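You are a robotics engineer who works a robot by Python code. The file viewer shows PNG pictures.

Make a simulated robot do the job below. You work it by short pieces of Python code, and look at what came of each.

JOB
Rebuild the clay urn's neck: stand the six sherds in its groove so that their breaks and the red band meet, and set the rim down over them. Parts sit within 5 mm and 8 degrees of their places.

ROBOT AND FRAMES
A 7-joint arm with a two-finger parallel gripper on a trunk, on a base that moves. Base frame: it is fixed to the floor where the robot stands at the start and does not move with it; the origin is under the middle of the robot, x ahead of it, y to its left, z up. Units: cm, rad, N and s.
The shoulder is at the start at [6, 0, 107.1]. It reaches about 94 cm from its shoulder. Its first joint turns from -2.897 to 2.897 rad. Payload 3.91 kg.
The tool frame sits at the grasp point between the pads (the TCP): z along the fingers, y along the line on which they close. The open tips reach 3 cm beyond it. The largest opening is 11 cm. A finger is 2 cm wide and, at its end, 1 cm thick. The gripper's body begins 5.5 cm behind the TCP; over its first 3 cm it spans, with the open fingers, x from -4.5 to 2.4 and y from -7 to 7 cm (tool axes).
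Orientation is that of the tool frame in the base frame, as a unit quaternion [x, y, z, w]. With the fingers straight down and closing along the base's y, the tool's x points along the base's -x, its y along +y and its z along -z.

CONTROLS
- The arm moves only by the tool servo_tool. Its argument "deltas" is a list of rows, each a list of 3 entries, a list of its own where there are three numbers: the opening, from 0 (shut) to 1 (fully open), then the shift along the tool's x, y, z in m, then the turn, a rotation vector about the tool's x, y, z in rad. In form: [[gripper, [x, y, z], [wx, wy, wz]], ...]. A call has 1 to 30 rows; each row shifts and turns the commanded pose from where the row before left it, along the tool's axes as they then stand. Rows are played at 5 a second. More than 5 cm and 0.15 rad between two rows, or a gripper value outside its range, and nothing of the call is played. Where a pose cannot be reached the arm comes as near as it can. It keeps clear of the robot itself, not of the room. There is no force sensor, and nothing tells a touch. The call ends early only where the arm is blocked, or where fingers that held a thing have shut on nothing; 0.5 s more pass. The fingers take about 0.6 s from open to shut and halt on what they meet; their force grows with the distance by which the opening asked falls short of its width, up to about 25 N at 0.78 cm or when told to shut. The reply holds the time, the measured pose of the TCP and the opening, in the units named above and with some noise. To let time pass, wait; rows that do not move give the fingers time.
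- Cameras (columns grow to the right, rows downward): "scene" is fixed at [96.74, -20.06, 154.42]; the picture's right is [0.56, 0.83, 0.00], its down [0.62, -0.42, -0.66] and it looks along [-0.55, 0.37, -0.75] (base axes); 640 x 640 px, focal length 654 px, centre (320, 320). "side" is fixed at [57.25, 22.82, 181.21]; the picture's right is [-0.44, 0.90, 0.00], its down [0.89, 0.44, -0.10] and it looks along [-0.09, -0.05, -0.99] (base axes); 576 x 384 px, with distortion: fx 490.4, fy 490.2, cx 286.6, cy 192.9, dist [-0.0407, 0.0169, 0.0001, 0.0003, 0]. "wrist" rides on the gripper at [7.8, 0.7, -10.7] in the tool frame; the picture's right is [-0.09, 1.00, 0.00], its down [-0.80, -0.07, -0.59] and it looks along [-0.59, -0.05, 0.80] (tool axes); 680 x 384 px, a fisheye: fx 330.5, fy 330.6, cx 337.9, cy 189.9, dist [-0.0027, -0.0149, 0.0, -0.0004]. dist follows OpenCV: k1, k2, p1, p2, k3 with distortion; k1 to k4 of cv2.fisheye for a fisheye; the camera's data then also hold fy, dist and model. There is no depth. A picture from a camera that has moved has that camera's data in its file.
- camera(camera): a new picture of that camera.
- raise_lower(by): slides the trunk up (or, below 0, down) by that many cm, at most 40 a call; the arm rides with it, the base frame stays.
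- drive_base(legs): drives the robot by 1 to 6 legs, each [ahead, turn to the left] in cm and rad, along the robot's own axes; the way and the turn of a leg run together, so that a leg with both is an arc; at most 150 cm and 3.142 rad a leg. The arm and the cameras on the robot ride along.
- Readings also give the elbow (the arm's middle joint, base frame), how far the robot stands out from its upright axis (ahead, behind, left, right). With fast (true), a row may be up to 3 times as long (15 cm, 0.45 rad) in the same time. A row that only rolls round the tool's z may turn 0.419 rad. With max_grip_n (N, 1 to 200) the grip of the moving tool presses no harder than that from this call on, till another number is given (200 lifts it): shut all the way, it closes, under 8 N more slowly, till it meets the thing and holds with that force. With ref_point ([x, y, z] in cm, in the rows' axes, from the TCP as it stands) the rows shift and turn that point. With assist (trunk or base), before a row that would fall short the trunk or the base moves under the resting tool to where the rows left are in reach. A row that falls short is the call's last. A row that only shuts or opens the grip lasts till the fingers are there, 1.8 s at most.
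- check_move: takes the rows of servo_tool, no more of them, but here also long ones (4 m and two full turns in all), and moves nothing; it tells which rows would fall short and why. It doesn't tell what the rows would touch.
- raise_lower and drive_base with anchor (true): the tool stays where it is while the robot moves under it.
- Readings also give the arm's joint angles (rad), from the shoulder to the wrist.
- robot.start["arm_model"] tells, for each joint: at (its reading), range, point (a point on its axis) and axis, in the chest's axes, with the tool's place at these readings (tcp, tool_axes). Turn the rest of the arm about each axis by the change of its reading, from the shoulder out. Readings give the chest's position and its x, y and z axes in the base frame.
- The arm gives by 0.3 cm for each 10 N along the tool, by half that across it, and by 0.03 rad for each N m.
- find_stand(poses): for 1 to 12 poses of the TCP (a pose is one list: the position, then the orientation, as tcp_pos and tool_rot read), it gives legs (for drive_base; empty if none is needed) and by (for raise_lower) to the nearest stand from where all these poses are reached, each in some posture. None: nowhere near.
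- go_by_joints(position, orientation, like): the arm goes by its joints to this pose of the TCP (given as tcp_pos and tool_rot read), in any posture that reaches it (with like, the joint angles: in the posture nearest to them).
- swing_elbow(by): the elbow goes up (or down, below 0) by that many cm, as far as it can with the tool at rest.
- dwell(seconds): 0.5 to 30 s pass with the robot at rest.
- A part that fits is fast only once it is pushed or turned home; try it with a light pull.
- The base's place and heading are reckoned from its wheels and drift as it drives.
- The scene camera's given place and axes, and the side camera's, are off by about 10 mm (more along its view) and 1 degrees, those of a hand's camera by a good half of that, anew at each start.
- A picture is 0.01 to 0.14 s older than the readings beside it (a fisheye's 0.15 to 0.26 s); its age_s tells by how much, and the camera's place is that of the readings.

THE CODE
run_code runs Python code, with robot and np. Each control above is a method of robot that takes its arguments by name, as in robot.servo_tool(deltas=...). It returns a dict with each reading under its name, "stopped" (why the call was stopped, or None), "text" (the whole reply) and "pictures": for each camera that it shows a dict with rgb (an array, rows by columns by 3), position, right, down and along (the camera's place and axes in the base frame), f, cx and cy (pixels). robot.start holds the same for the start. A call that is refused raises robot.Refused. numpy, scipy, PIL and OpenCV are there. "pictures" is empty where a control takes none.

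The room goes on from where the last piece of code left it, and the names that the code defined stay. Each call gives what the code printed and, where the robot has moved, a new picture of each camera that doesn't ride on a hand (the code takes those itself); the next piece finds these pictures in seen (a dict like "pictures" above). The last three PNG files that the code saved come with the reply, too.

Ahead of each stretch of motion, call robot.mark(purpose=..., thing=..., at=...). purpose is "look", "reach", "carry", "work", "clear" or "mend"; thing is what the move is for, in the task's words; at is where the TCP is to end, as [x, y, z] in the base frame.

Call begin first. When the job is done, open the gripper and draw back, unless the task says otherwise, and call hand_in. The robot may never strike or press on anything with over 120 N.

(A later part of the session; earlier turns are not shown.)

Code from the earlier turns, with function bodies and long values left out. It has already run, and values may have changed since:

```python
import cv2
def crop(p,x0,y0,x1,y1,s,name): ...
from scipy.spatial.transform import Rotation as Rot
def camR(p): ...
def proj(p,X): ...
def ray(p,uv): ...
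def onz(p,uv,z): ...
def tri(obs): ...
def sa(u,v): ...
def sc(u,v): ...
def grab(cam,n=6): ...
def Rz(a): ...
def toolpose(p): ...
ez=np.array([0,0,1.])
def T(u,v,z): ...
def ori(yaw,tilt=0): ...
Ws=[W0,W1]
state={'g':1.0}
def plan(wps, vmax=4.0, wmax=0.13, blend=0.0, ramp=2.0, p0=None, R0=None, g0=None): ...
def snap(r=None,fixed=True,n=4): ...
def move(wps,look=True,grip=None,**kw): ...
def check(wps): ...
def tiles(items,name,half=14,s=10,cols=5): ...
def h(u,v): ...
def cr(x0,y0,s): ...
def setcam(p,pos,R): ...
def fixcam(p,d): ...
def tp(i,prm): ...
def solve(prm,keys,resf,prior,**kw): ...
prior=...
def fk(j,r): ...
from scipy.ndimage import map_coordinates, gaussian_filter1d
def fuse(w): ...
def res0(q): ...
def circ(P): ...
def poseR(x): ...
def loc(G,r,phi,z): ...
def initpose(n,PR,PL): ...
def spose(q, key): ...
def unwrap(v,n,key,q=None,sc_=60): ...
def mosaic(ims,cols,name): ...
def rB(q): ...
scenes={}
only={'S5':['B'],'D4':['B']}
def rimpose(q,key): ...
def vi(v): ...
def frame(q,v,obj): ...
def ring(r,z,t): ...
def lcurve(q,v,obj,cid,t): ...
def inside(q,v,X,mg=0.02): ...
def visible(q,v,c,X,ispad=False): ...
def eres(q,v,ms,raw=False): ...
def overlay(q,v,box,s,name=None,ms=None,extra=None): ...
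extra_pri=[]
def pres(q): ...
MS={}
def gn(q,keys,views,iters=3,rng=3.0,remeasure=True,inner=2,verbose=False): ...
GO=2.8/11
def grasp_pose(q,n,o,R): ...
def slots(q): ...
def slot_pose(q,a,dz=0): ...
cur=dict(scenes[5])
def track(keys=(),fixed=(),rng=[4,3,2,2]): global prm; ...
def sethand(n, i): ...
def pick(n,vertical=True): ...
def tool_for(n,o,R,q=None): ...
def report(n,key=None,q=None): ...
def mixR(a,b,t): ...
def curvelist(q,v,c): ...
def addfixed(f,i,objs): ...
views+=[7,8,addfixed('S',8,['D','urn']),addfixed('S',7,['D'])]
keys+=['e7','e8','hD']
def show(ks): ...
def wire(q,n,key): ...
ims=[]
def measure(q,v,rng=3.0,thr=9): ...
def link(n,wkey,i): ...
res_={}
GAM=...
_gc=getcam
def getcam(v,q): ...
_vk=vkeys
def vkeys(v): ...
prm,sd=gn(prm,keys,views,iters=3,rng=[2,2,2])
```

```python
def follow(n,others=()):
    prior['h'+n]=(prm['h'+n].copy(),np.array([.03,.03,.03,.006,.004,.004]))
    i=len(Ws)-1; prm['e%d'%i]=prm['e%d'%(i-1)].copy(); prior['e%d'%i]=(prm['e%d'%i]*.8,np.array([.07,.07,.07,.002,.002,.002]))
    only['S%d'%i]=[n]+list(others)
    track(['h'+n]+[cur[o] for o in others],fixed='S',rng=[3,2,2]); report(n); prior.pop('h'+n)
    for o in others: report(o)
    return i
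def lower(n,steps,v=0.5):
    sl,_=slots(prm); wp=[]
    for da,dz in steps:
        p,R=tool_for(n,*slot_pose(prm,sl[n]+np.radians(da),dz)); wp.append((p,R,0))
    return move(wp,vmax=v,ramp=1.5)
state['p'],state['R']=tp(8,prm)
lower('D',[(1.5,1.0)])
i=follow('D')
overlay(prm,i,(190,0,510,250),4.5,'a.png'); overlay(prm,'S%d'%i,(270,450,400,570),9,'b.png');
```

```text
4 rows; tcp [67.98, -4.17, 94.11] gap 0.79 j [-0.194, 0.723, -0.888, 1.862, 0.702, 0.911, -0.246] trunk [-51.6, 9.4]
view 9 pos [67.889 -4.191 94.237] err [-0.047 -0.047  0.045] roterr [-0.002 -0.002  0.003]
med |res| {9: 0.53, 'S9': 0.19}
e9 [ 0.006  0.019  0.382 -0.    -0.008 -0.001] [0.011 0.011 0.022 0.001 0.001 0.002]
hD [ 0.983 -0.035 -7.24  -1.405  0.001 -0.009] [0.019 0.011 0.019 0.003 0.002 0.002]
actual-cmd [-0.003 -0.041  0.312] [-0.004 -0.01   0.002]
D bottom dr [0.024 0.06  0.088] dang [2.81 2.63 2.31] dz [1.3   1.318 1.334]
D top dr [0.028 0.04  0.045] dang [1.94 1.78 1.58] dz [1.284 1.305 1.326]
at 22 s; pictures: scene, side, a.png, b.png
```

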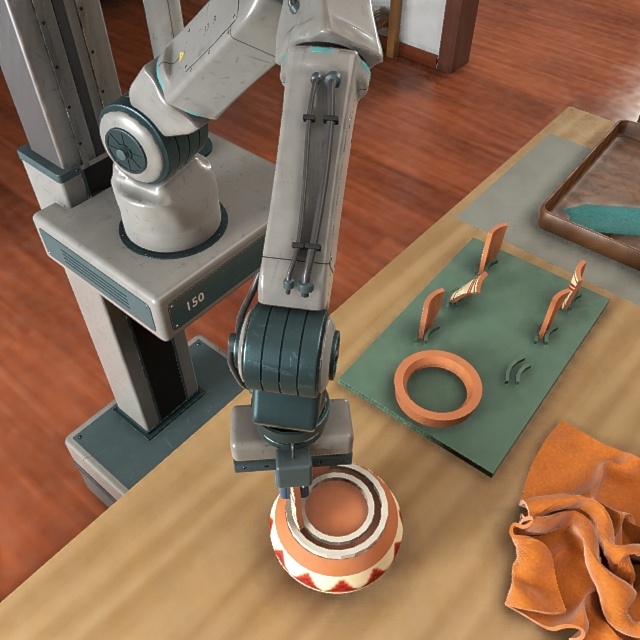

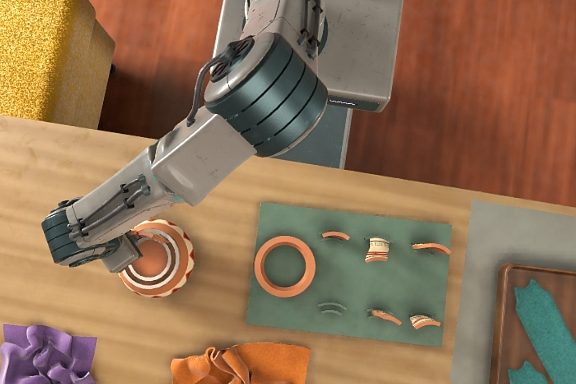

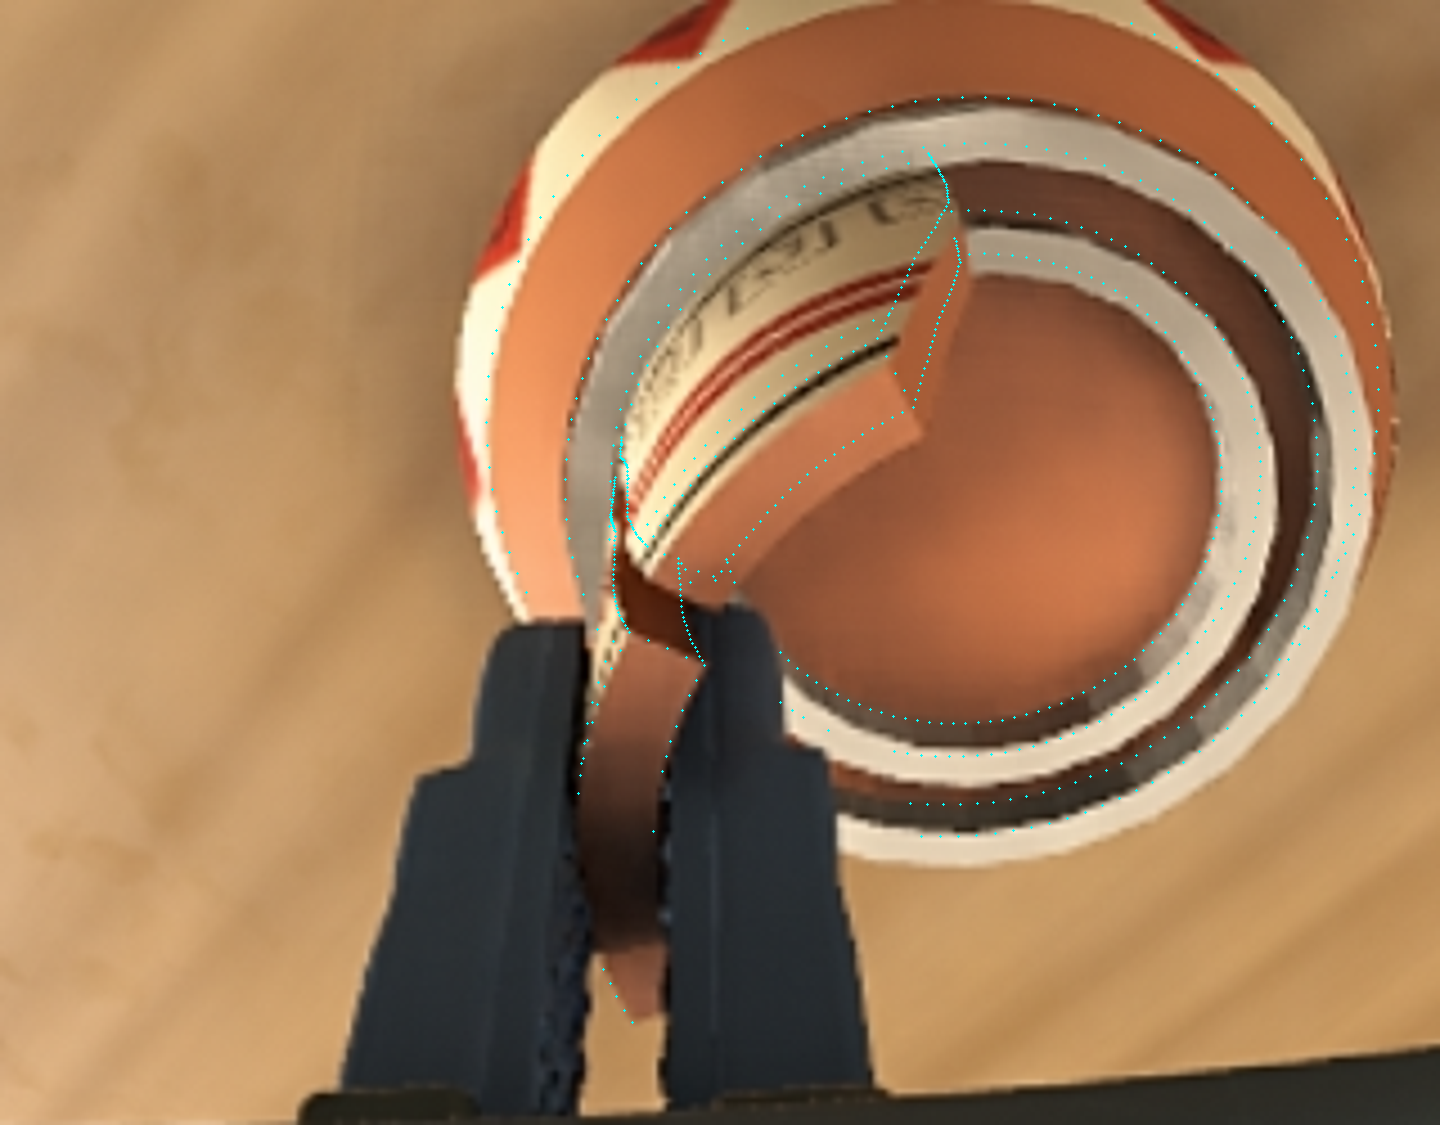

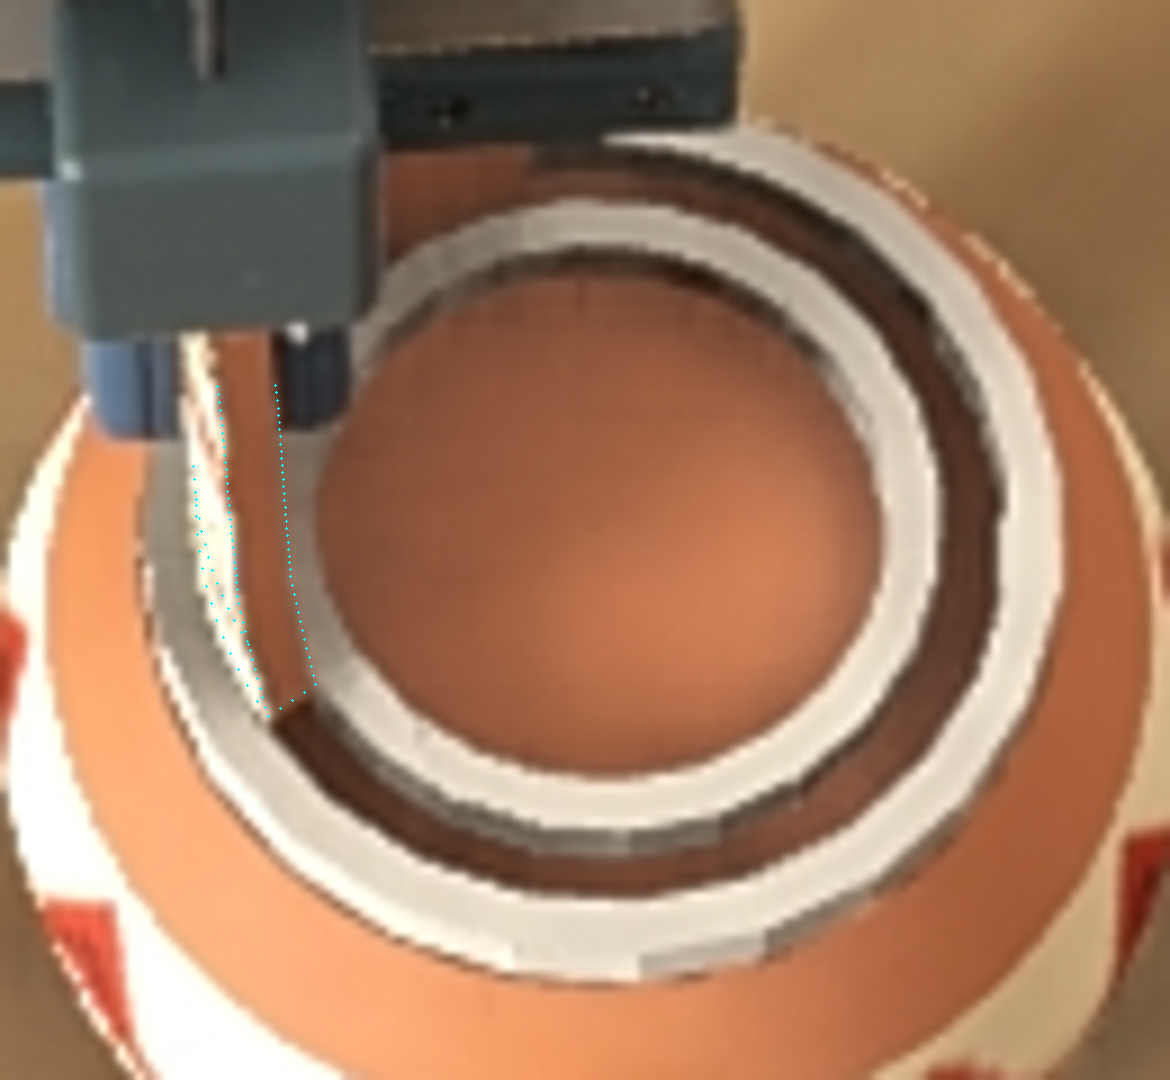

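```python
Wx=grab('wrist',4)
def flow(a,b,box):
    x0,y0,x1,y1=box; g=lambda p:cv2.cvtColor(p['f32'][y0:y1,x0:x1].astype(np.float32),cv2.COLOR_RGB2GRAY)
    M=np.eye(2,3,dtype=np.float32); return cv2.findTransformECC(g(a),g(b),M,cv2.MOTION_TRANSLATION)
print(Wx['position'],Ws[9]['position_all'],Wx['age_s'],flow(Wx,Ws[9],(380,10,500,200)))
print(Ws[8]['tp'][0],Ws[9]['tp'][0],(Ws[9]['tp'][1]*Ws[8]['tp'][1].inv()).as_rotvec())
prm['e9']=prm['e8'].copy()
overlay(prm,9,(190,0,510,250),4.5,'a.png')
q,sd_=gn(prm,['e9'],[9],iters=5,rng=[7,5,3,2,2]); print(q['e9'])
overlay(q,9,(190,0,510,250),4.5,'b.png');
```

```text
[ 61.4    0.08 105.02] [[ 61.4    0.08 105.02]
 [ 61.4    0.08 105.02]
 [ 61.4    0.08 105.02]
 [ 61.4    0.08 105.02]] 0.179 (0.9999910991285014, array([[ 1.,  0.,  0.],
       [ 0.,  1., -0.]], dtype=float32))
[67.972 -4.296 94.752] [67.928 -4.204 94.121] [ 0.002 -0.003  0.001]
med |res| {9: 0.18}
[-0.059  0.048 -0.139 -0.001  0.001  0.   ]
at 22 s; pictures: a.png, b.png
```

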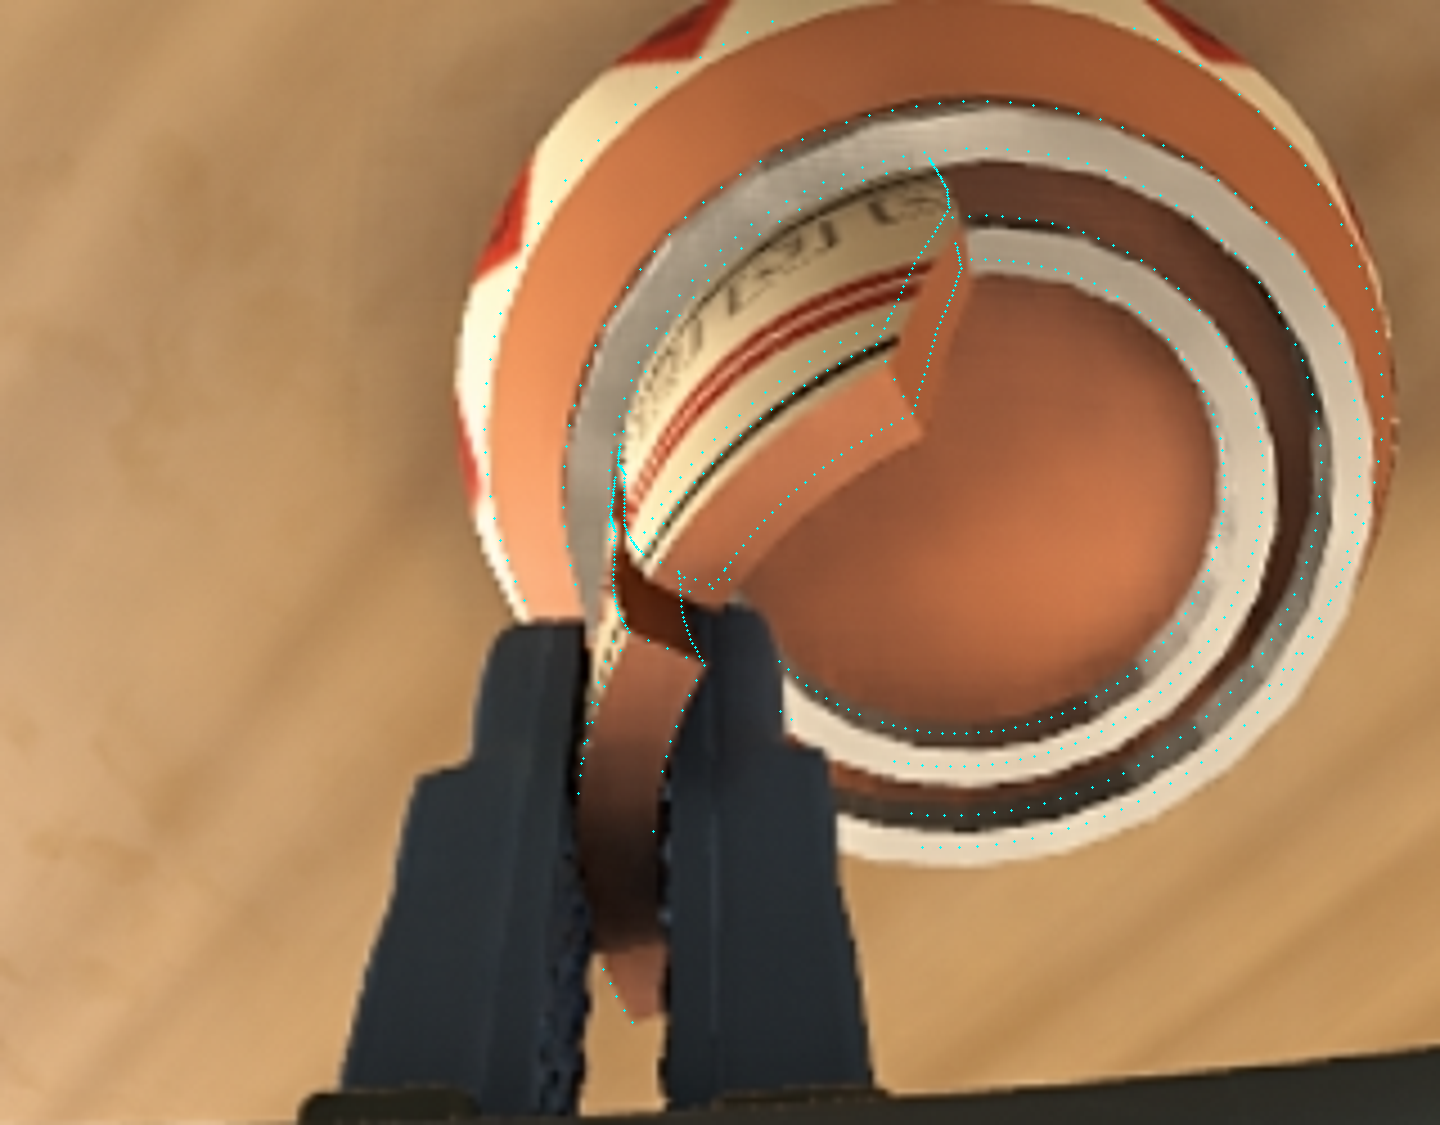

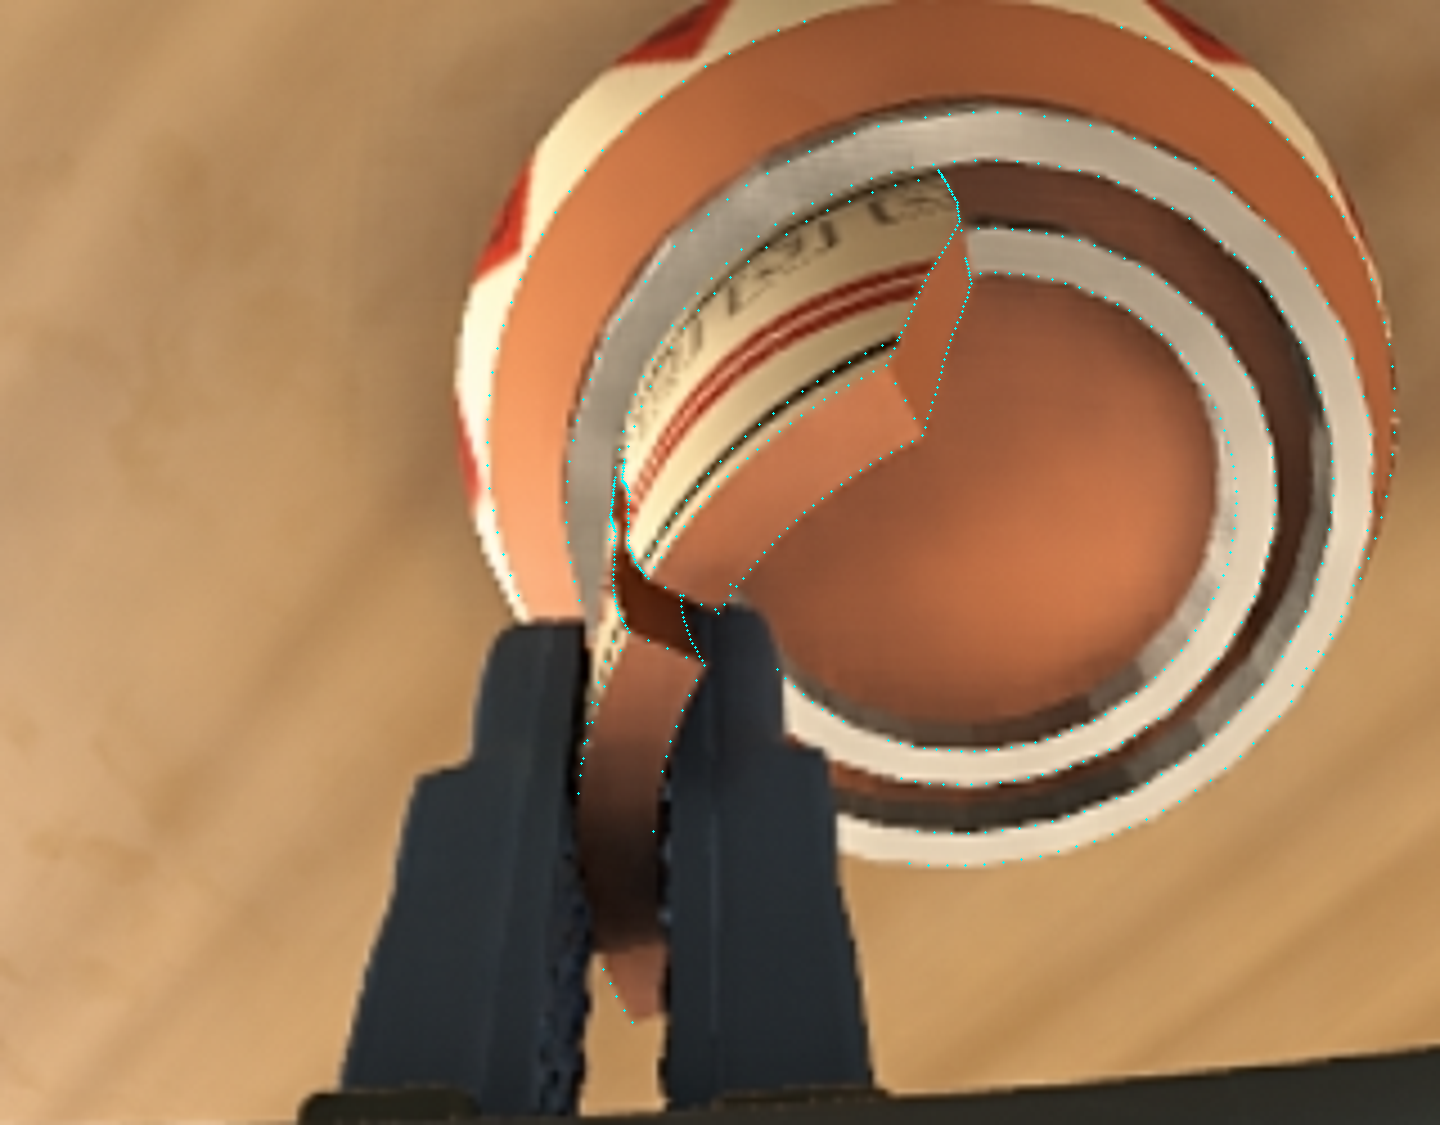

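```python
def snap(r=None,fixed=True,n=4,settle=True):
    if settle:
        r2=robot.dwell(seconds=0.5)
        if r is None: r=r2
        print('settle',np.array(r2['tcp_pos'])-r['tcp_pos'],np.array(r2['joint angles'])-r['joint angles']); r=r2
    w=grab('wrist',n)
    w['tcp']=np.array(r['tcp_pos']); w['q']=np.array(r['tool_rot']); w['r']={k:v for k,v in r.items() if k!='pictures'}; w['g']=r['finger_gap']
    if fixed: w['S']=grab('scene',3); w['D']=grab('side',2)
    Ws.append(w); return w
w=snap(Ws[9]['r']); w['cmd']=Ws[9]['cmd']; w['tp']=fuse(w); print(w['tp'][0],toolpose(w)[0],w['tcp'],flow(w,Ws[9],(380,10,500,200)))
prm=q; prm['e10']=prm['e9'].copy(); scenes[10]=dict(cur,D=('hD',10))
for j in (1,2,3,4,5,6,8): prior['e%d'%j]=(0,np.array([.15,.15,.15,.003,.003,.003]))
views.remove('S8'); views+=[10,addfixed('S',10,['D','urn'])]; keys+=['e10']
prm,sd=gn(prm,keys,views,iters=4,rng=[3,2,2,2])
show(['K','W','pad','S','urn','urnS','mat','G','rimS','e1','e2','e3','e4','e5','e6','e7','e8','e10','gD','hD','sD','sU']); report('D'); print(np.degrees(slots(prm)[1]))
overlay(prm,10,(190,0,510,250),4.5,'a.png'); overlay(prm,'S10',(270,450,400,570),9,'b.png');
```

```text
settle [-0.01 -0.01 -0.01] [ 0.002  0.     0.     0.002  0.     0.    -0.002]
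[67.89  -4.244 94.102] [67.887 -4.199 94.236] [67.97 -4.18 94.1 ] (0.9871742470419148, array([[ 1.   ,  0.   , -0.476],
       [ 0.   ,  1.   , -0.023]], dtype=float32))
med |res| {0: 0.14, 1: 0.16, 2: 0.13, 3: 0.15, 4: 0.14, 5: 0.13, 'S': 0.11, 'D': 0.12, 'S5': 0.11, 'D4': 0.13, 6: 0.11, 7: 0.13, 8: 0.17, 'S7': 0.12, 10: 0.17, 'S10': 0.11}
K [ 0.001  0.554  0.105 -0.   ] [0.001 0.444 0.34  0.001]
W [ 0.241  0.522 -0.341  0.009  0.003  0.   ] [0.017 0.02  0.053 0.001 0.001 0.001]
pad [0.988 2.985] [0.005 0.048]
S [ 0.9   -0.385 -0.129  0.011  0.014  0.015] [0.111 0.098 0.127 0.001 0.001 0.001]
urn [70.211 -0.274 86.794] [0.049 0.05  0.065]
urnS [ 3.567  4.15   5.04   5.649  6.994 -2.193  0.802] [0.008 0.008 0.009 0.011 0.012 0.013 0.023]
mat [56.022 36.212 79.026  0.332 12.411 19.935  1.247] [0.046 0.047 0.07  0.001 0.022 0.034 0.041]
G [4.948 4.255 7.57  7.04  1.194] [0.01  0.009 0.023 0.023 0.02 ]
rimS [6.062 4.879 5.758 2.193 4.2   1.    4.2  ] [0.01  0.01  0.016 0.019 1.    1.    1.   ]
e1 [-0.079  0.016  0.07   0.    -0.     0.   ] [0.05  0.053 0.047 0.001 0.001 0.001]
e2 [-0.043  0.068  0.08  -0.     0.005 -0.   ] [0.051 0.053 0.039 0.001 0.001 0.001]
e3 [ 0.037 -0.176 -0.01  -0.    -0.001  0.   ] [0.052 0.044 0.04  0.001 0.002 0.001]
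e4 [-0.01  -0.128 -0.094 -0.003  0.002  0.001] [0.062 0.051 0.041 0.001 0.001 0.001]
e5 [-0.181 -0.133 -0.055  0.    -0.    -0.001] [0.061 0.051 0.041 0.001 0.002 0.001]
e6 [ 0.033  0.054  0.048 -0.003 -0.001 -0.001] [0.046 0.053 0.041 0.002 0.001 0.001]
e7 [ 0.071  0.027 -0.002 -0.     0.    -0.001] [0.045 0.05  0.04  0.001 0.001 0.001]
e8 [ 0.049  0.044  0.269 -0.    -0.001  0.001] [0.048 0.049 0.041 0.001 0.001 0.002]
e10 [-0.036  0.035 -0.074  0.    -0.     0.   ] [0.048 0.048 0.039 0.001 0.001 0.001]
gD [ 0.944  0.042 -7.205 -1.374  0.005 -0.005] [0.035 0.014 0.063 0.007 0.002 0.005]
hD [ 0.942  0.011 -7.212 -1.391  0.004 -0.004] [0.032 0.012 0.066 0.007 0.002 0.005]
sD [ 21.5  17.8  14.4  13.9  13.3  12.8  12.3  11.4  10.3 -21.5 -22.9 -24.3 -28.3 -31.8 -33.  -34.3 -37.3 -41.1] 
sU [ 35.3  33.9  32.5  28.5  25.1  24.   22.6  19.4  15.7 -35.3 -34.4 -33.4 -32.8 -31.4 -27.8 -23.7 -20.3 -16.6] 
D bottom dr [ 0.11   0.057 -0.004] dang [0.6  0.24 0.13] dz [0.821 0.819 0.816]
D top dr [0.136 0.089 0.026] dang [1.19 0.59 0.29] dz [0.822 0.82  0.818]
0.6208715203704926
at 22 s; pictures: scene, side, a.png, b.png
```

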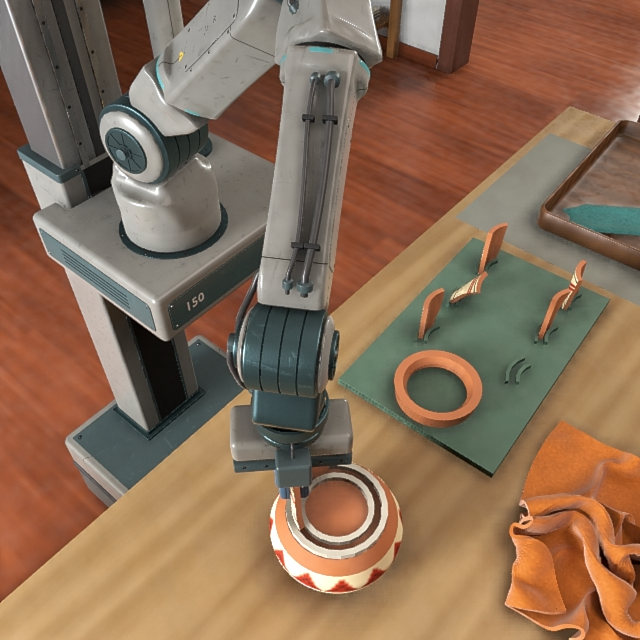

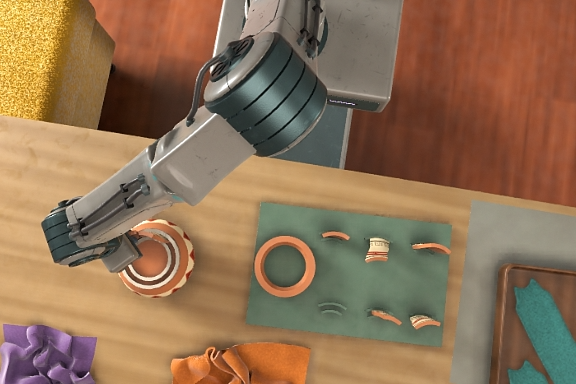

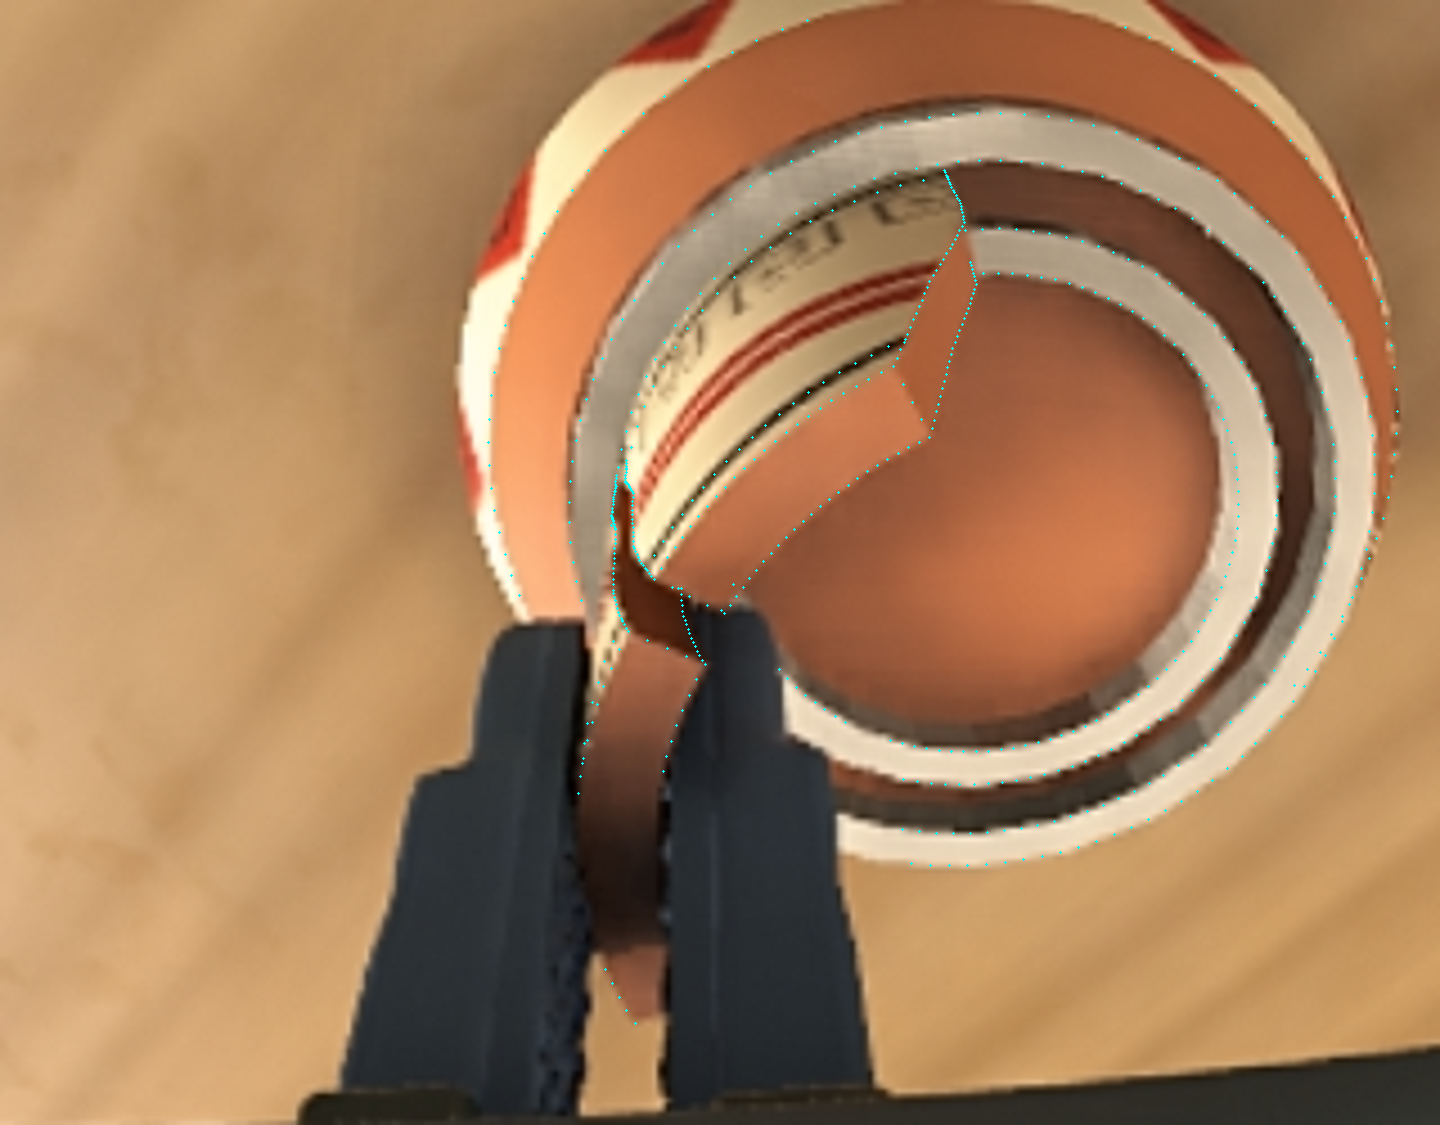

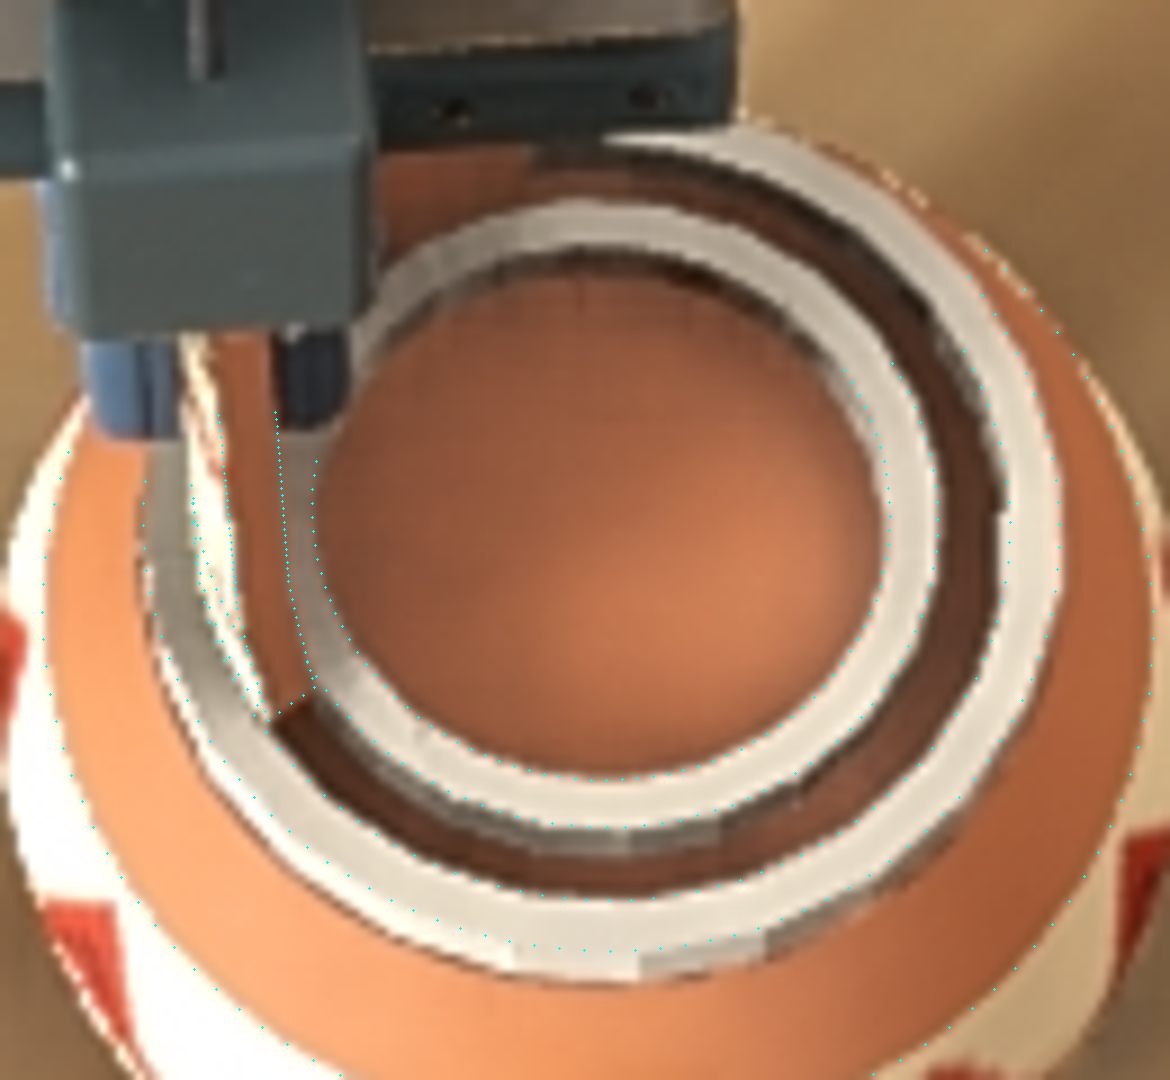

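```python
def follow(n,others=(),rng=[5,3,2,2]):
    prior['h'+n]=(prm['h'+n].copy(),np.array([.03,.03,.03,.006,.004,.004]))
    i=len(Ws)-1; prm['e%d'%i]=prm['e%d'%(i-1)]*.5
    only['S%d'%i]=[n]+list(others)
    track(['h'+n]+[cur[o] for o in others],fixed='S',rng=rng); report(n); prior.pop('h'+n)
    for o in others: report(o)
    return i
state['p'],state['R']=tp(10,prm)
lower('D',[(0.5,0.78),(0.2,0.03)],v=0.25)
i=follow('D')
overlay(prm,i,(190,0,510,250),4.5,'a.png'); overlay(prm,'S%d'%i,(270,450,400,570),9,'b.png');
```

```text
5 rows; tcp [67.96, -4.29, 93.27] gap 0.79 j [-0.195, 0.745, -0.895, 1.868, 0.737, 0.906, -0.241] trunk [-51.6, 9.4]
settle [0.   0.   0.01] [0.    0.    0.    0.    0.    0.    0.002]
view 11 pos [67.819 -4.266 93.469] err [-0.057 -0.138  0.231] roterr [0.004 0.    0.001]
med |res| {11: 0.18, 'S11': 0.14}
e11 [-0.011  0.09  -0.053 -0.     0.     0.001] [0.008 0.006 0.014 0.001 0.001 0.001]
hD [ 0.948  0.042 -7.21  -1.393  0.008 -0.004] [0.021 0.013 0.02  0.003 0.002 0.002]
actual-cmd [-0.008 -0.075  0.013] [0.003 0.    0.001]
D bottom dr [0.015 0.026 0.035] dang [0.55 0.49 0.38] dz [0.046 0.044 0.046]
D top dr [0.043 0.069 0.083] dang [1.   0.72 0.33] dz [0.052 0.045 0.044]
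at 24 s; pictures: scene, side, a.png, b.png
```

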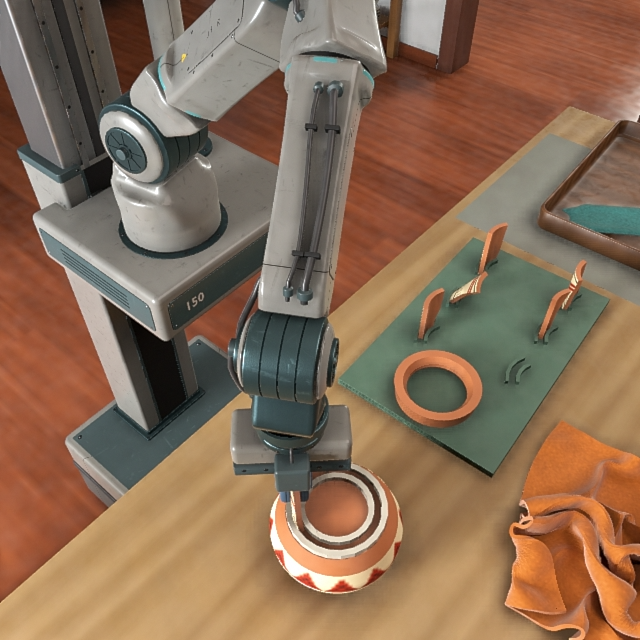

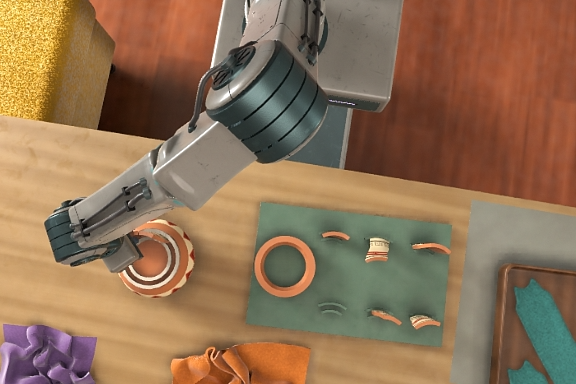

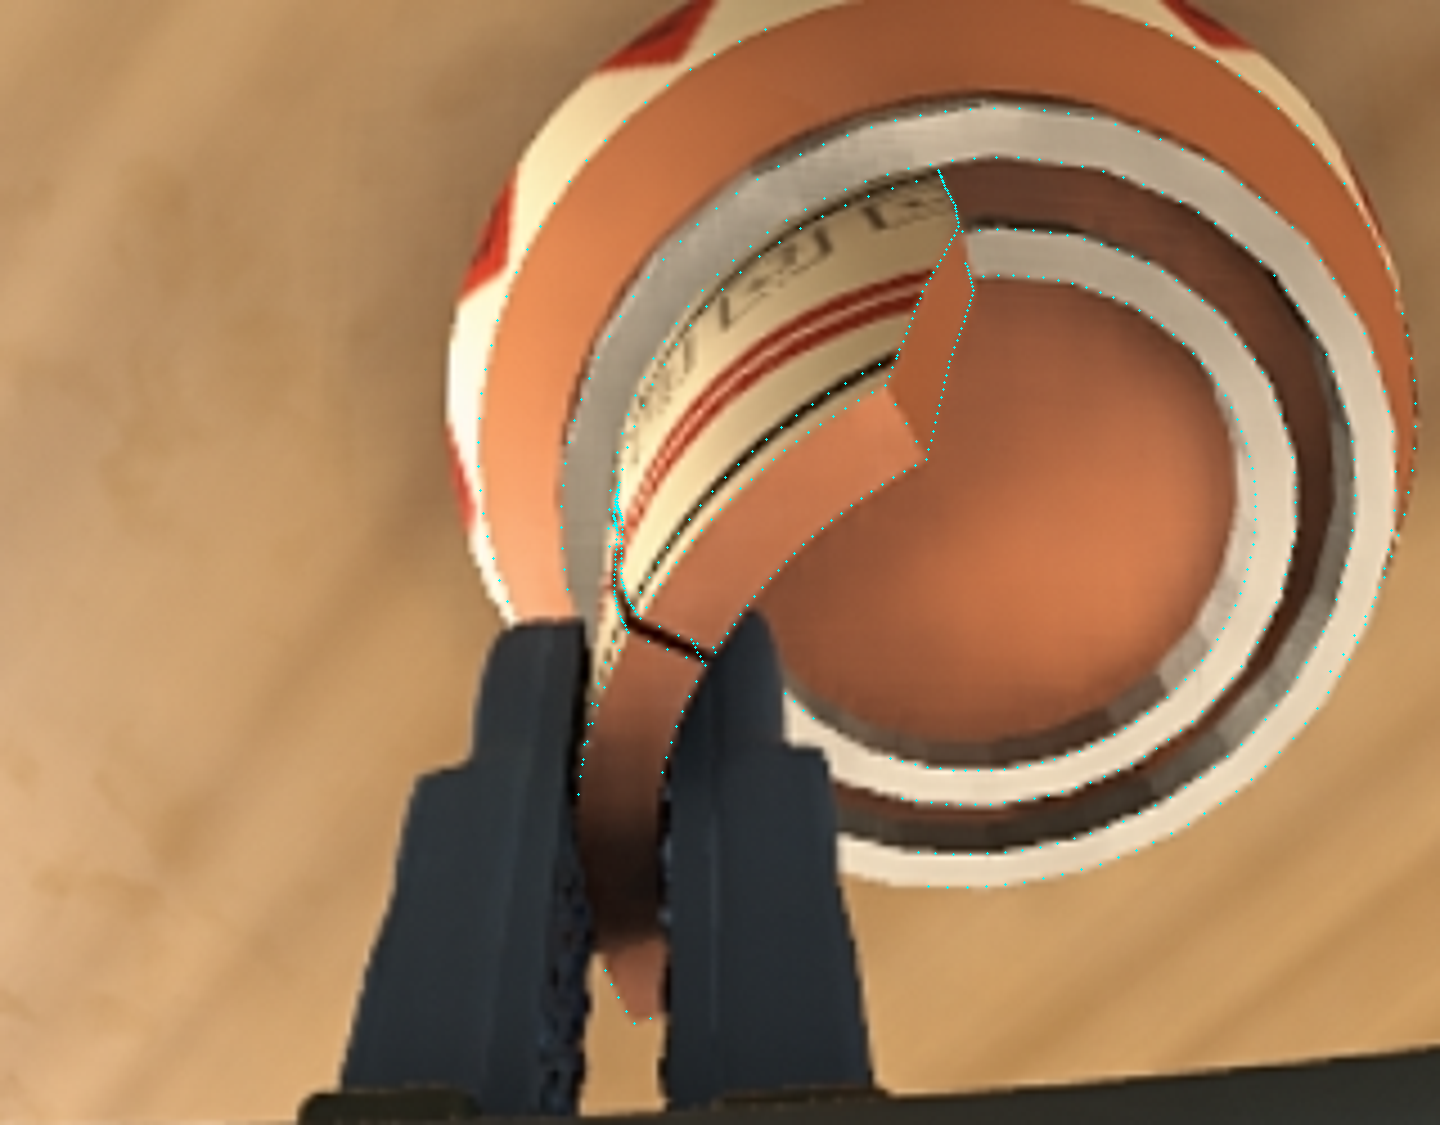

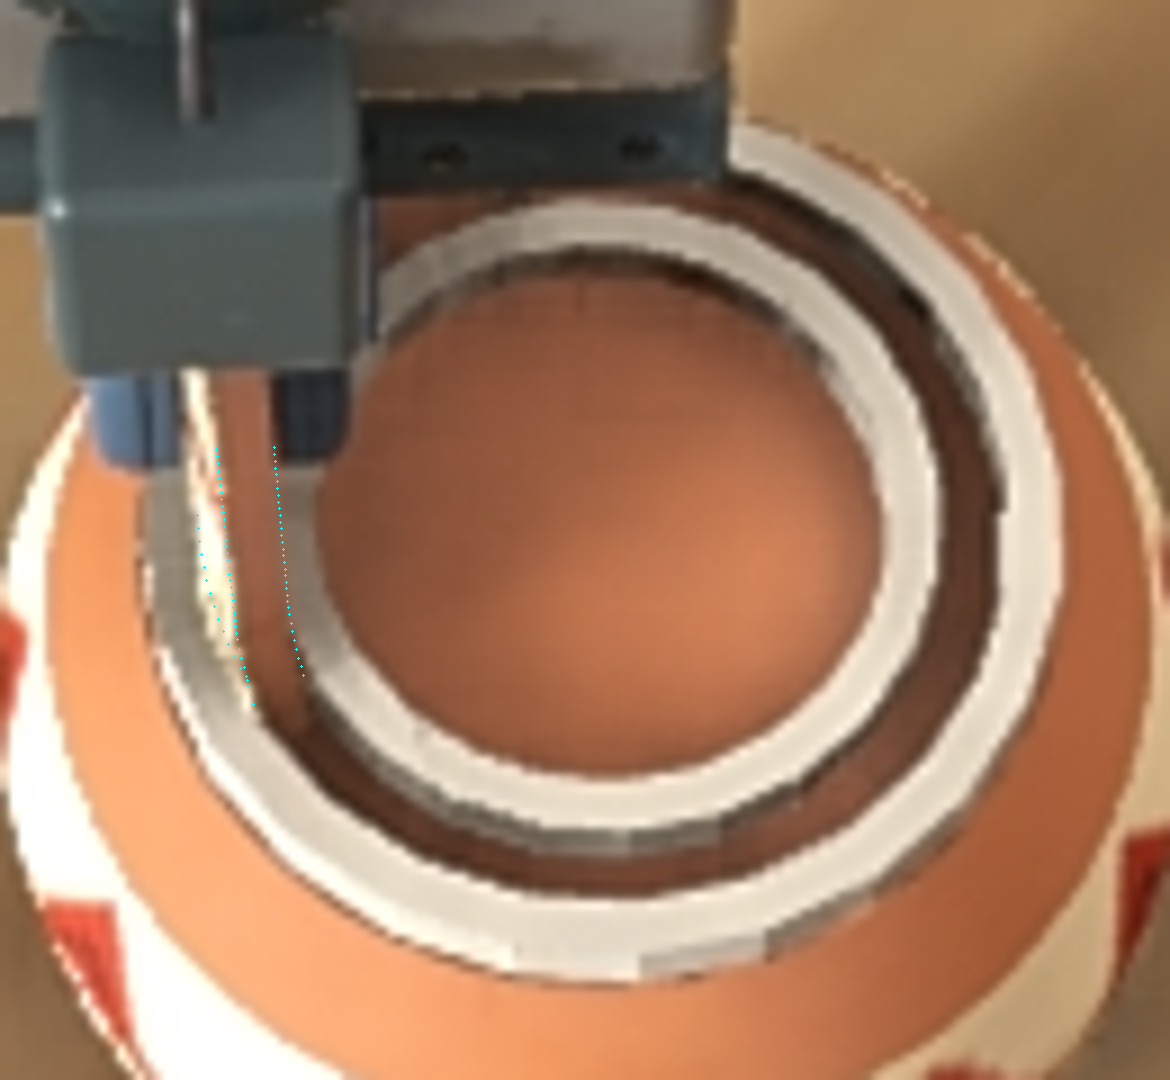

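```python
def topose(o,R):
    yaw=np.arctan2(R[1,0],R[0,0]); tv=(Rot.from_matrix(R)*Rz(-yaw)).as_rotvec(); return np.r_[o,yaw,tv[:2]]
def release(n,others=()):
    p,R=state['p'],state['R']
    robot.mark(purpose="clear",thing="sherd",at=[float(x) for x in p+6*ez])
    prm['q'+n]=topose(*spose(prm,('h'+n,len(Ws)-1))); cur[n]='q'+n
    prior['q'+n]=(prm['q'+n].copy(),np.array([.08,.08,.05,.02,.012,.012]))
    r=robot.servo_tool(deltas=[[1.4/11,[0,0,0],[0,0,0]],[GO,[0,0,0],[0,0,0]]]); state['g']=GO
    w=snap(r); w['cmd']=(p,R); i=len(Ws)-1; prm['e%d'%i]=prm['e%d'%(i-1)]*.5; only['S%d'%i]=[n]+list(others)
    track(['q'+n]+[cur[o] for o in others],fixed='S',rng=[4,3,2,2]); report(n)
    for o in others: report(o)
    return i
def hover(n,label):
    gp,gR=grasp_pose(prm,n,prm[cur[n]][:3],Rz(prm[cur[n]][3]).as_matrix())
    p0,R0=state['p'],state['R']; up=p0+6.5*ez
    mid=up+(gp-up)*0.4; mid[2]=99.5
    wp=[(up,R0,GO,2.0),(mid,mixR(R0,gR,.4),GO),(gp+7.5*ez,gR,GO),(gp+4.6*ez,gR,GO,2.5)]
    check(wp+[(gp,gR,GO)])
    robot.mark(purpose="reach",thing=label,at=[float(x) for x in gp])
    move(wp,wmax=0.145); prior[cur[n]]=(prm[cur[n]].copy(),np.array([.05,.05,.02,.01,.005,.005]))
    i=track([cur[n]],rng=[6,4,2,2]); prior.pop(cur[n]); return i
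i=release('D')
overlay(prm,i,(190,0,510,250),4.5,'a.png')
if np.abs(prm['qD'][4:]).max()<0.04:
    i=hover('C','second sherd'); overlay(prm,i,(0,0,680,260),2.5,'b.png')
```

```text
settle [ 0.   -0.01  0.  ] [0. 0. 0. 0. 0. 0. 0.]
med |res| {12: 0.2, 'S12': 0.16}
e12 [-0.011  0.096 -0.062  0.     0.    -0.   ] [0.007 0.006 0.013 0.001 0.001 0.001]
qD [68.648 -4.597 86.11  -1.929 -0.003 -0.011] [0.042 0.028 0.038 0.003 0.004 0.005]
actual-cmd [ 0.014  0.012 -0.019] [ 0.     0.    -0.001]
D bottom dr [-0.017  0.002  0.021] dang [0.05 0.11 0.09] dz [0.1   0.119 0.139]
D top dr [0.032 0.019 0.003] dang [-0.83 -0.94 -0.97] dz [0.085 0.104 0.128]
every row is in reach
21 rows; tcp [44.27, 48.46, 91.02] gap 2.78 j [-1.501, 0.956, -1.08, 1.803, 0.986, 1.044, 1.737] trunk [-51.6, 9.4]
settle [-0.01  0.03 -0.01] [ 0.     0.     0.    -0.002  0.     0.     0.   ]
view 13 pos [44.046 48.336 91.063] err [-0.063  0.093  0.129] roterr [-0.003  0.002  0.001]
med |res| {13: 0.15}
e13 [ 0.186 -0.038 -0.054 -0.002 -0.     0.   ] [0.02  0.017 0.022 0.001 0.001 0.001]
pC [44.246 47.437 79.032  3.477 -0.004  0.004] [0.02  0.027 0.016 0.003 0.003 0.003]
actual-cmd [0.269 0.114 0.002] [-0.006  0.003  0.001]
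at 31 s; pictures: scene, side, a.png, b.png
```

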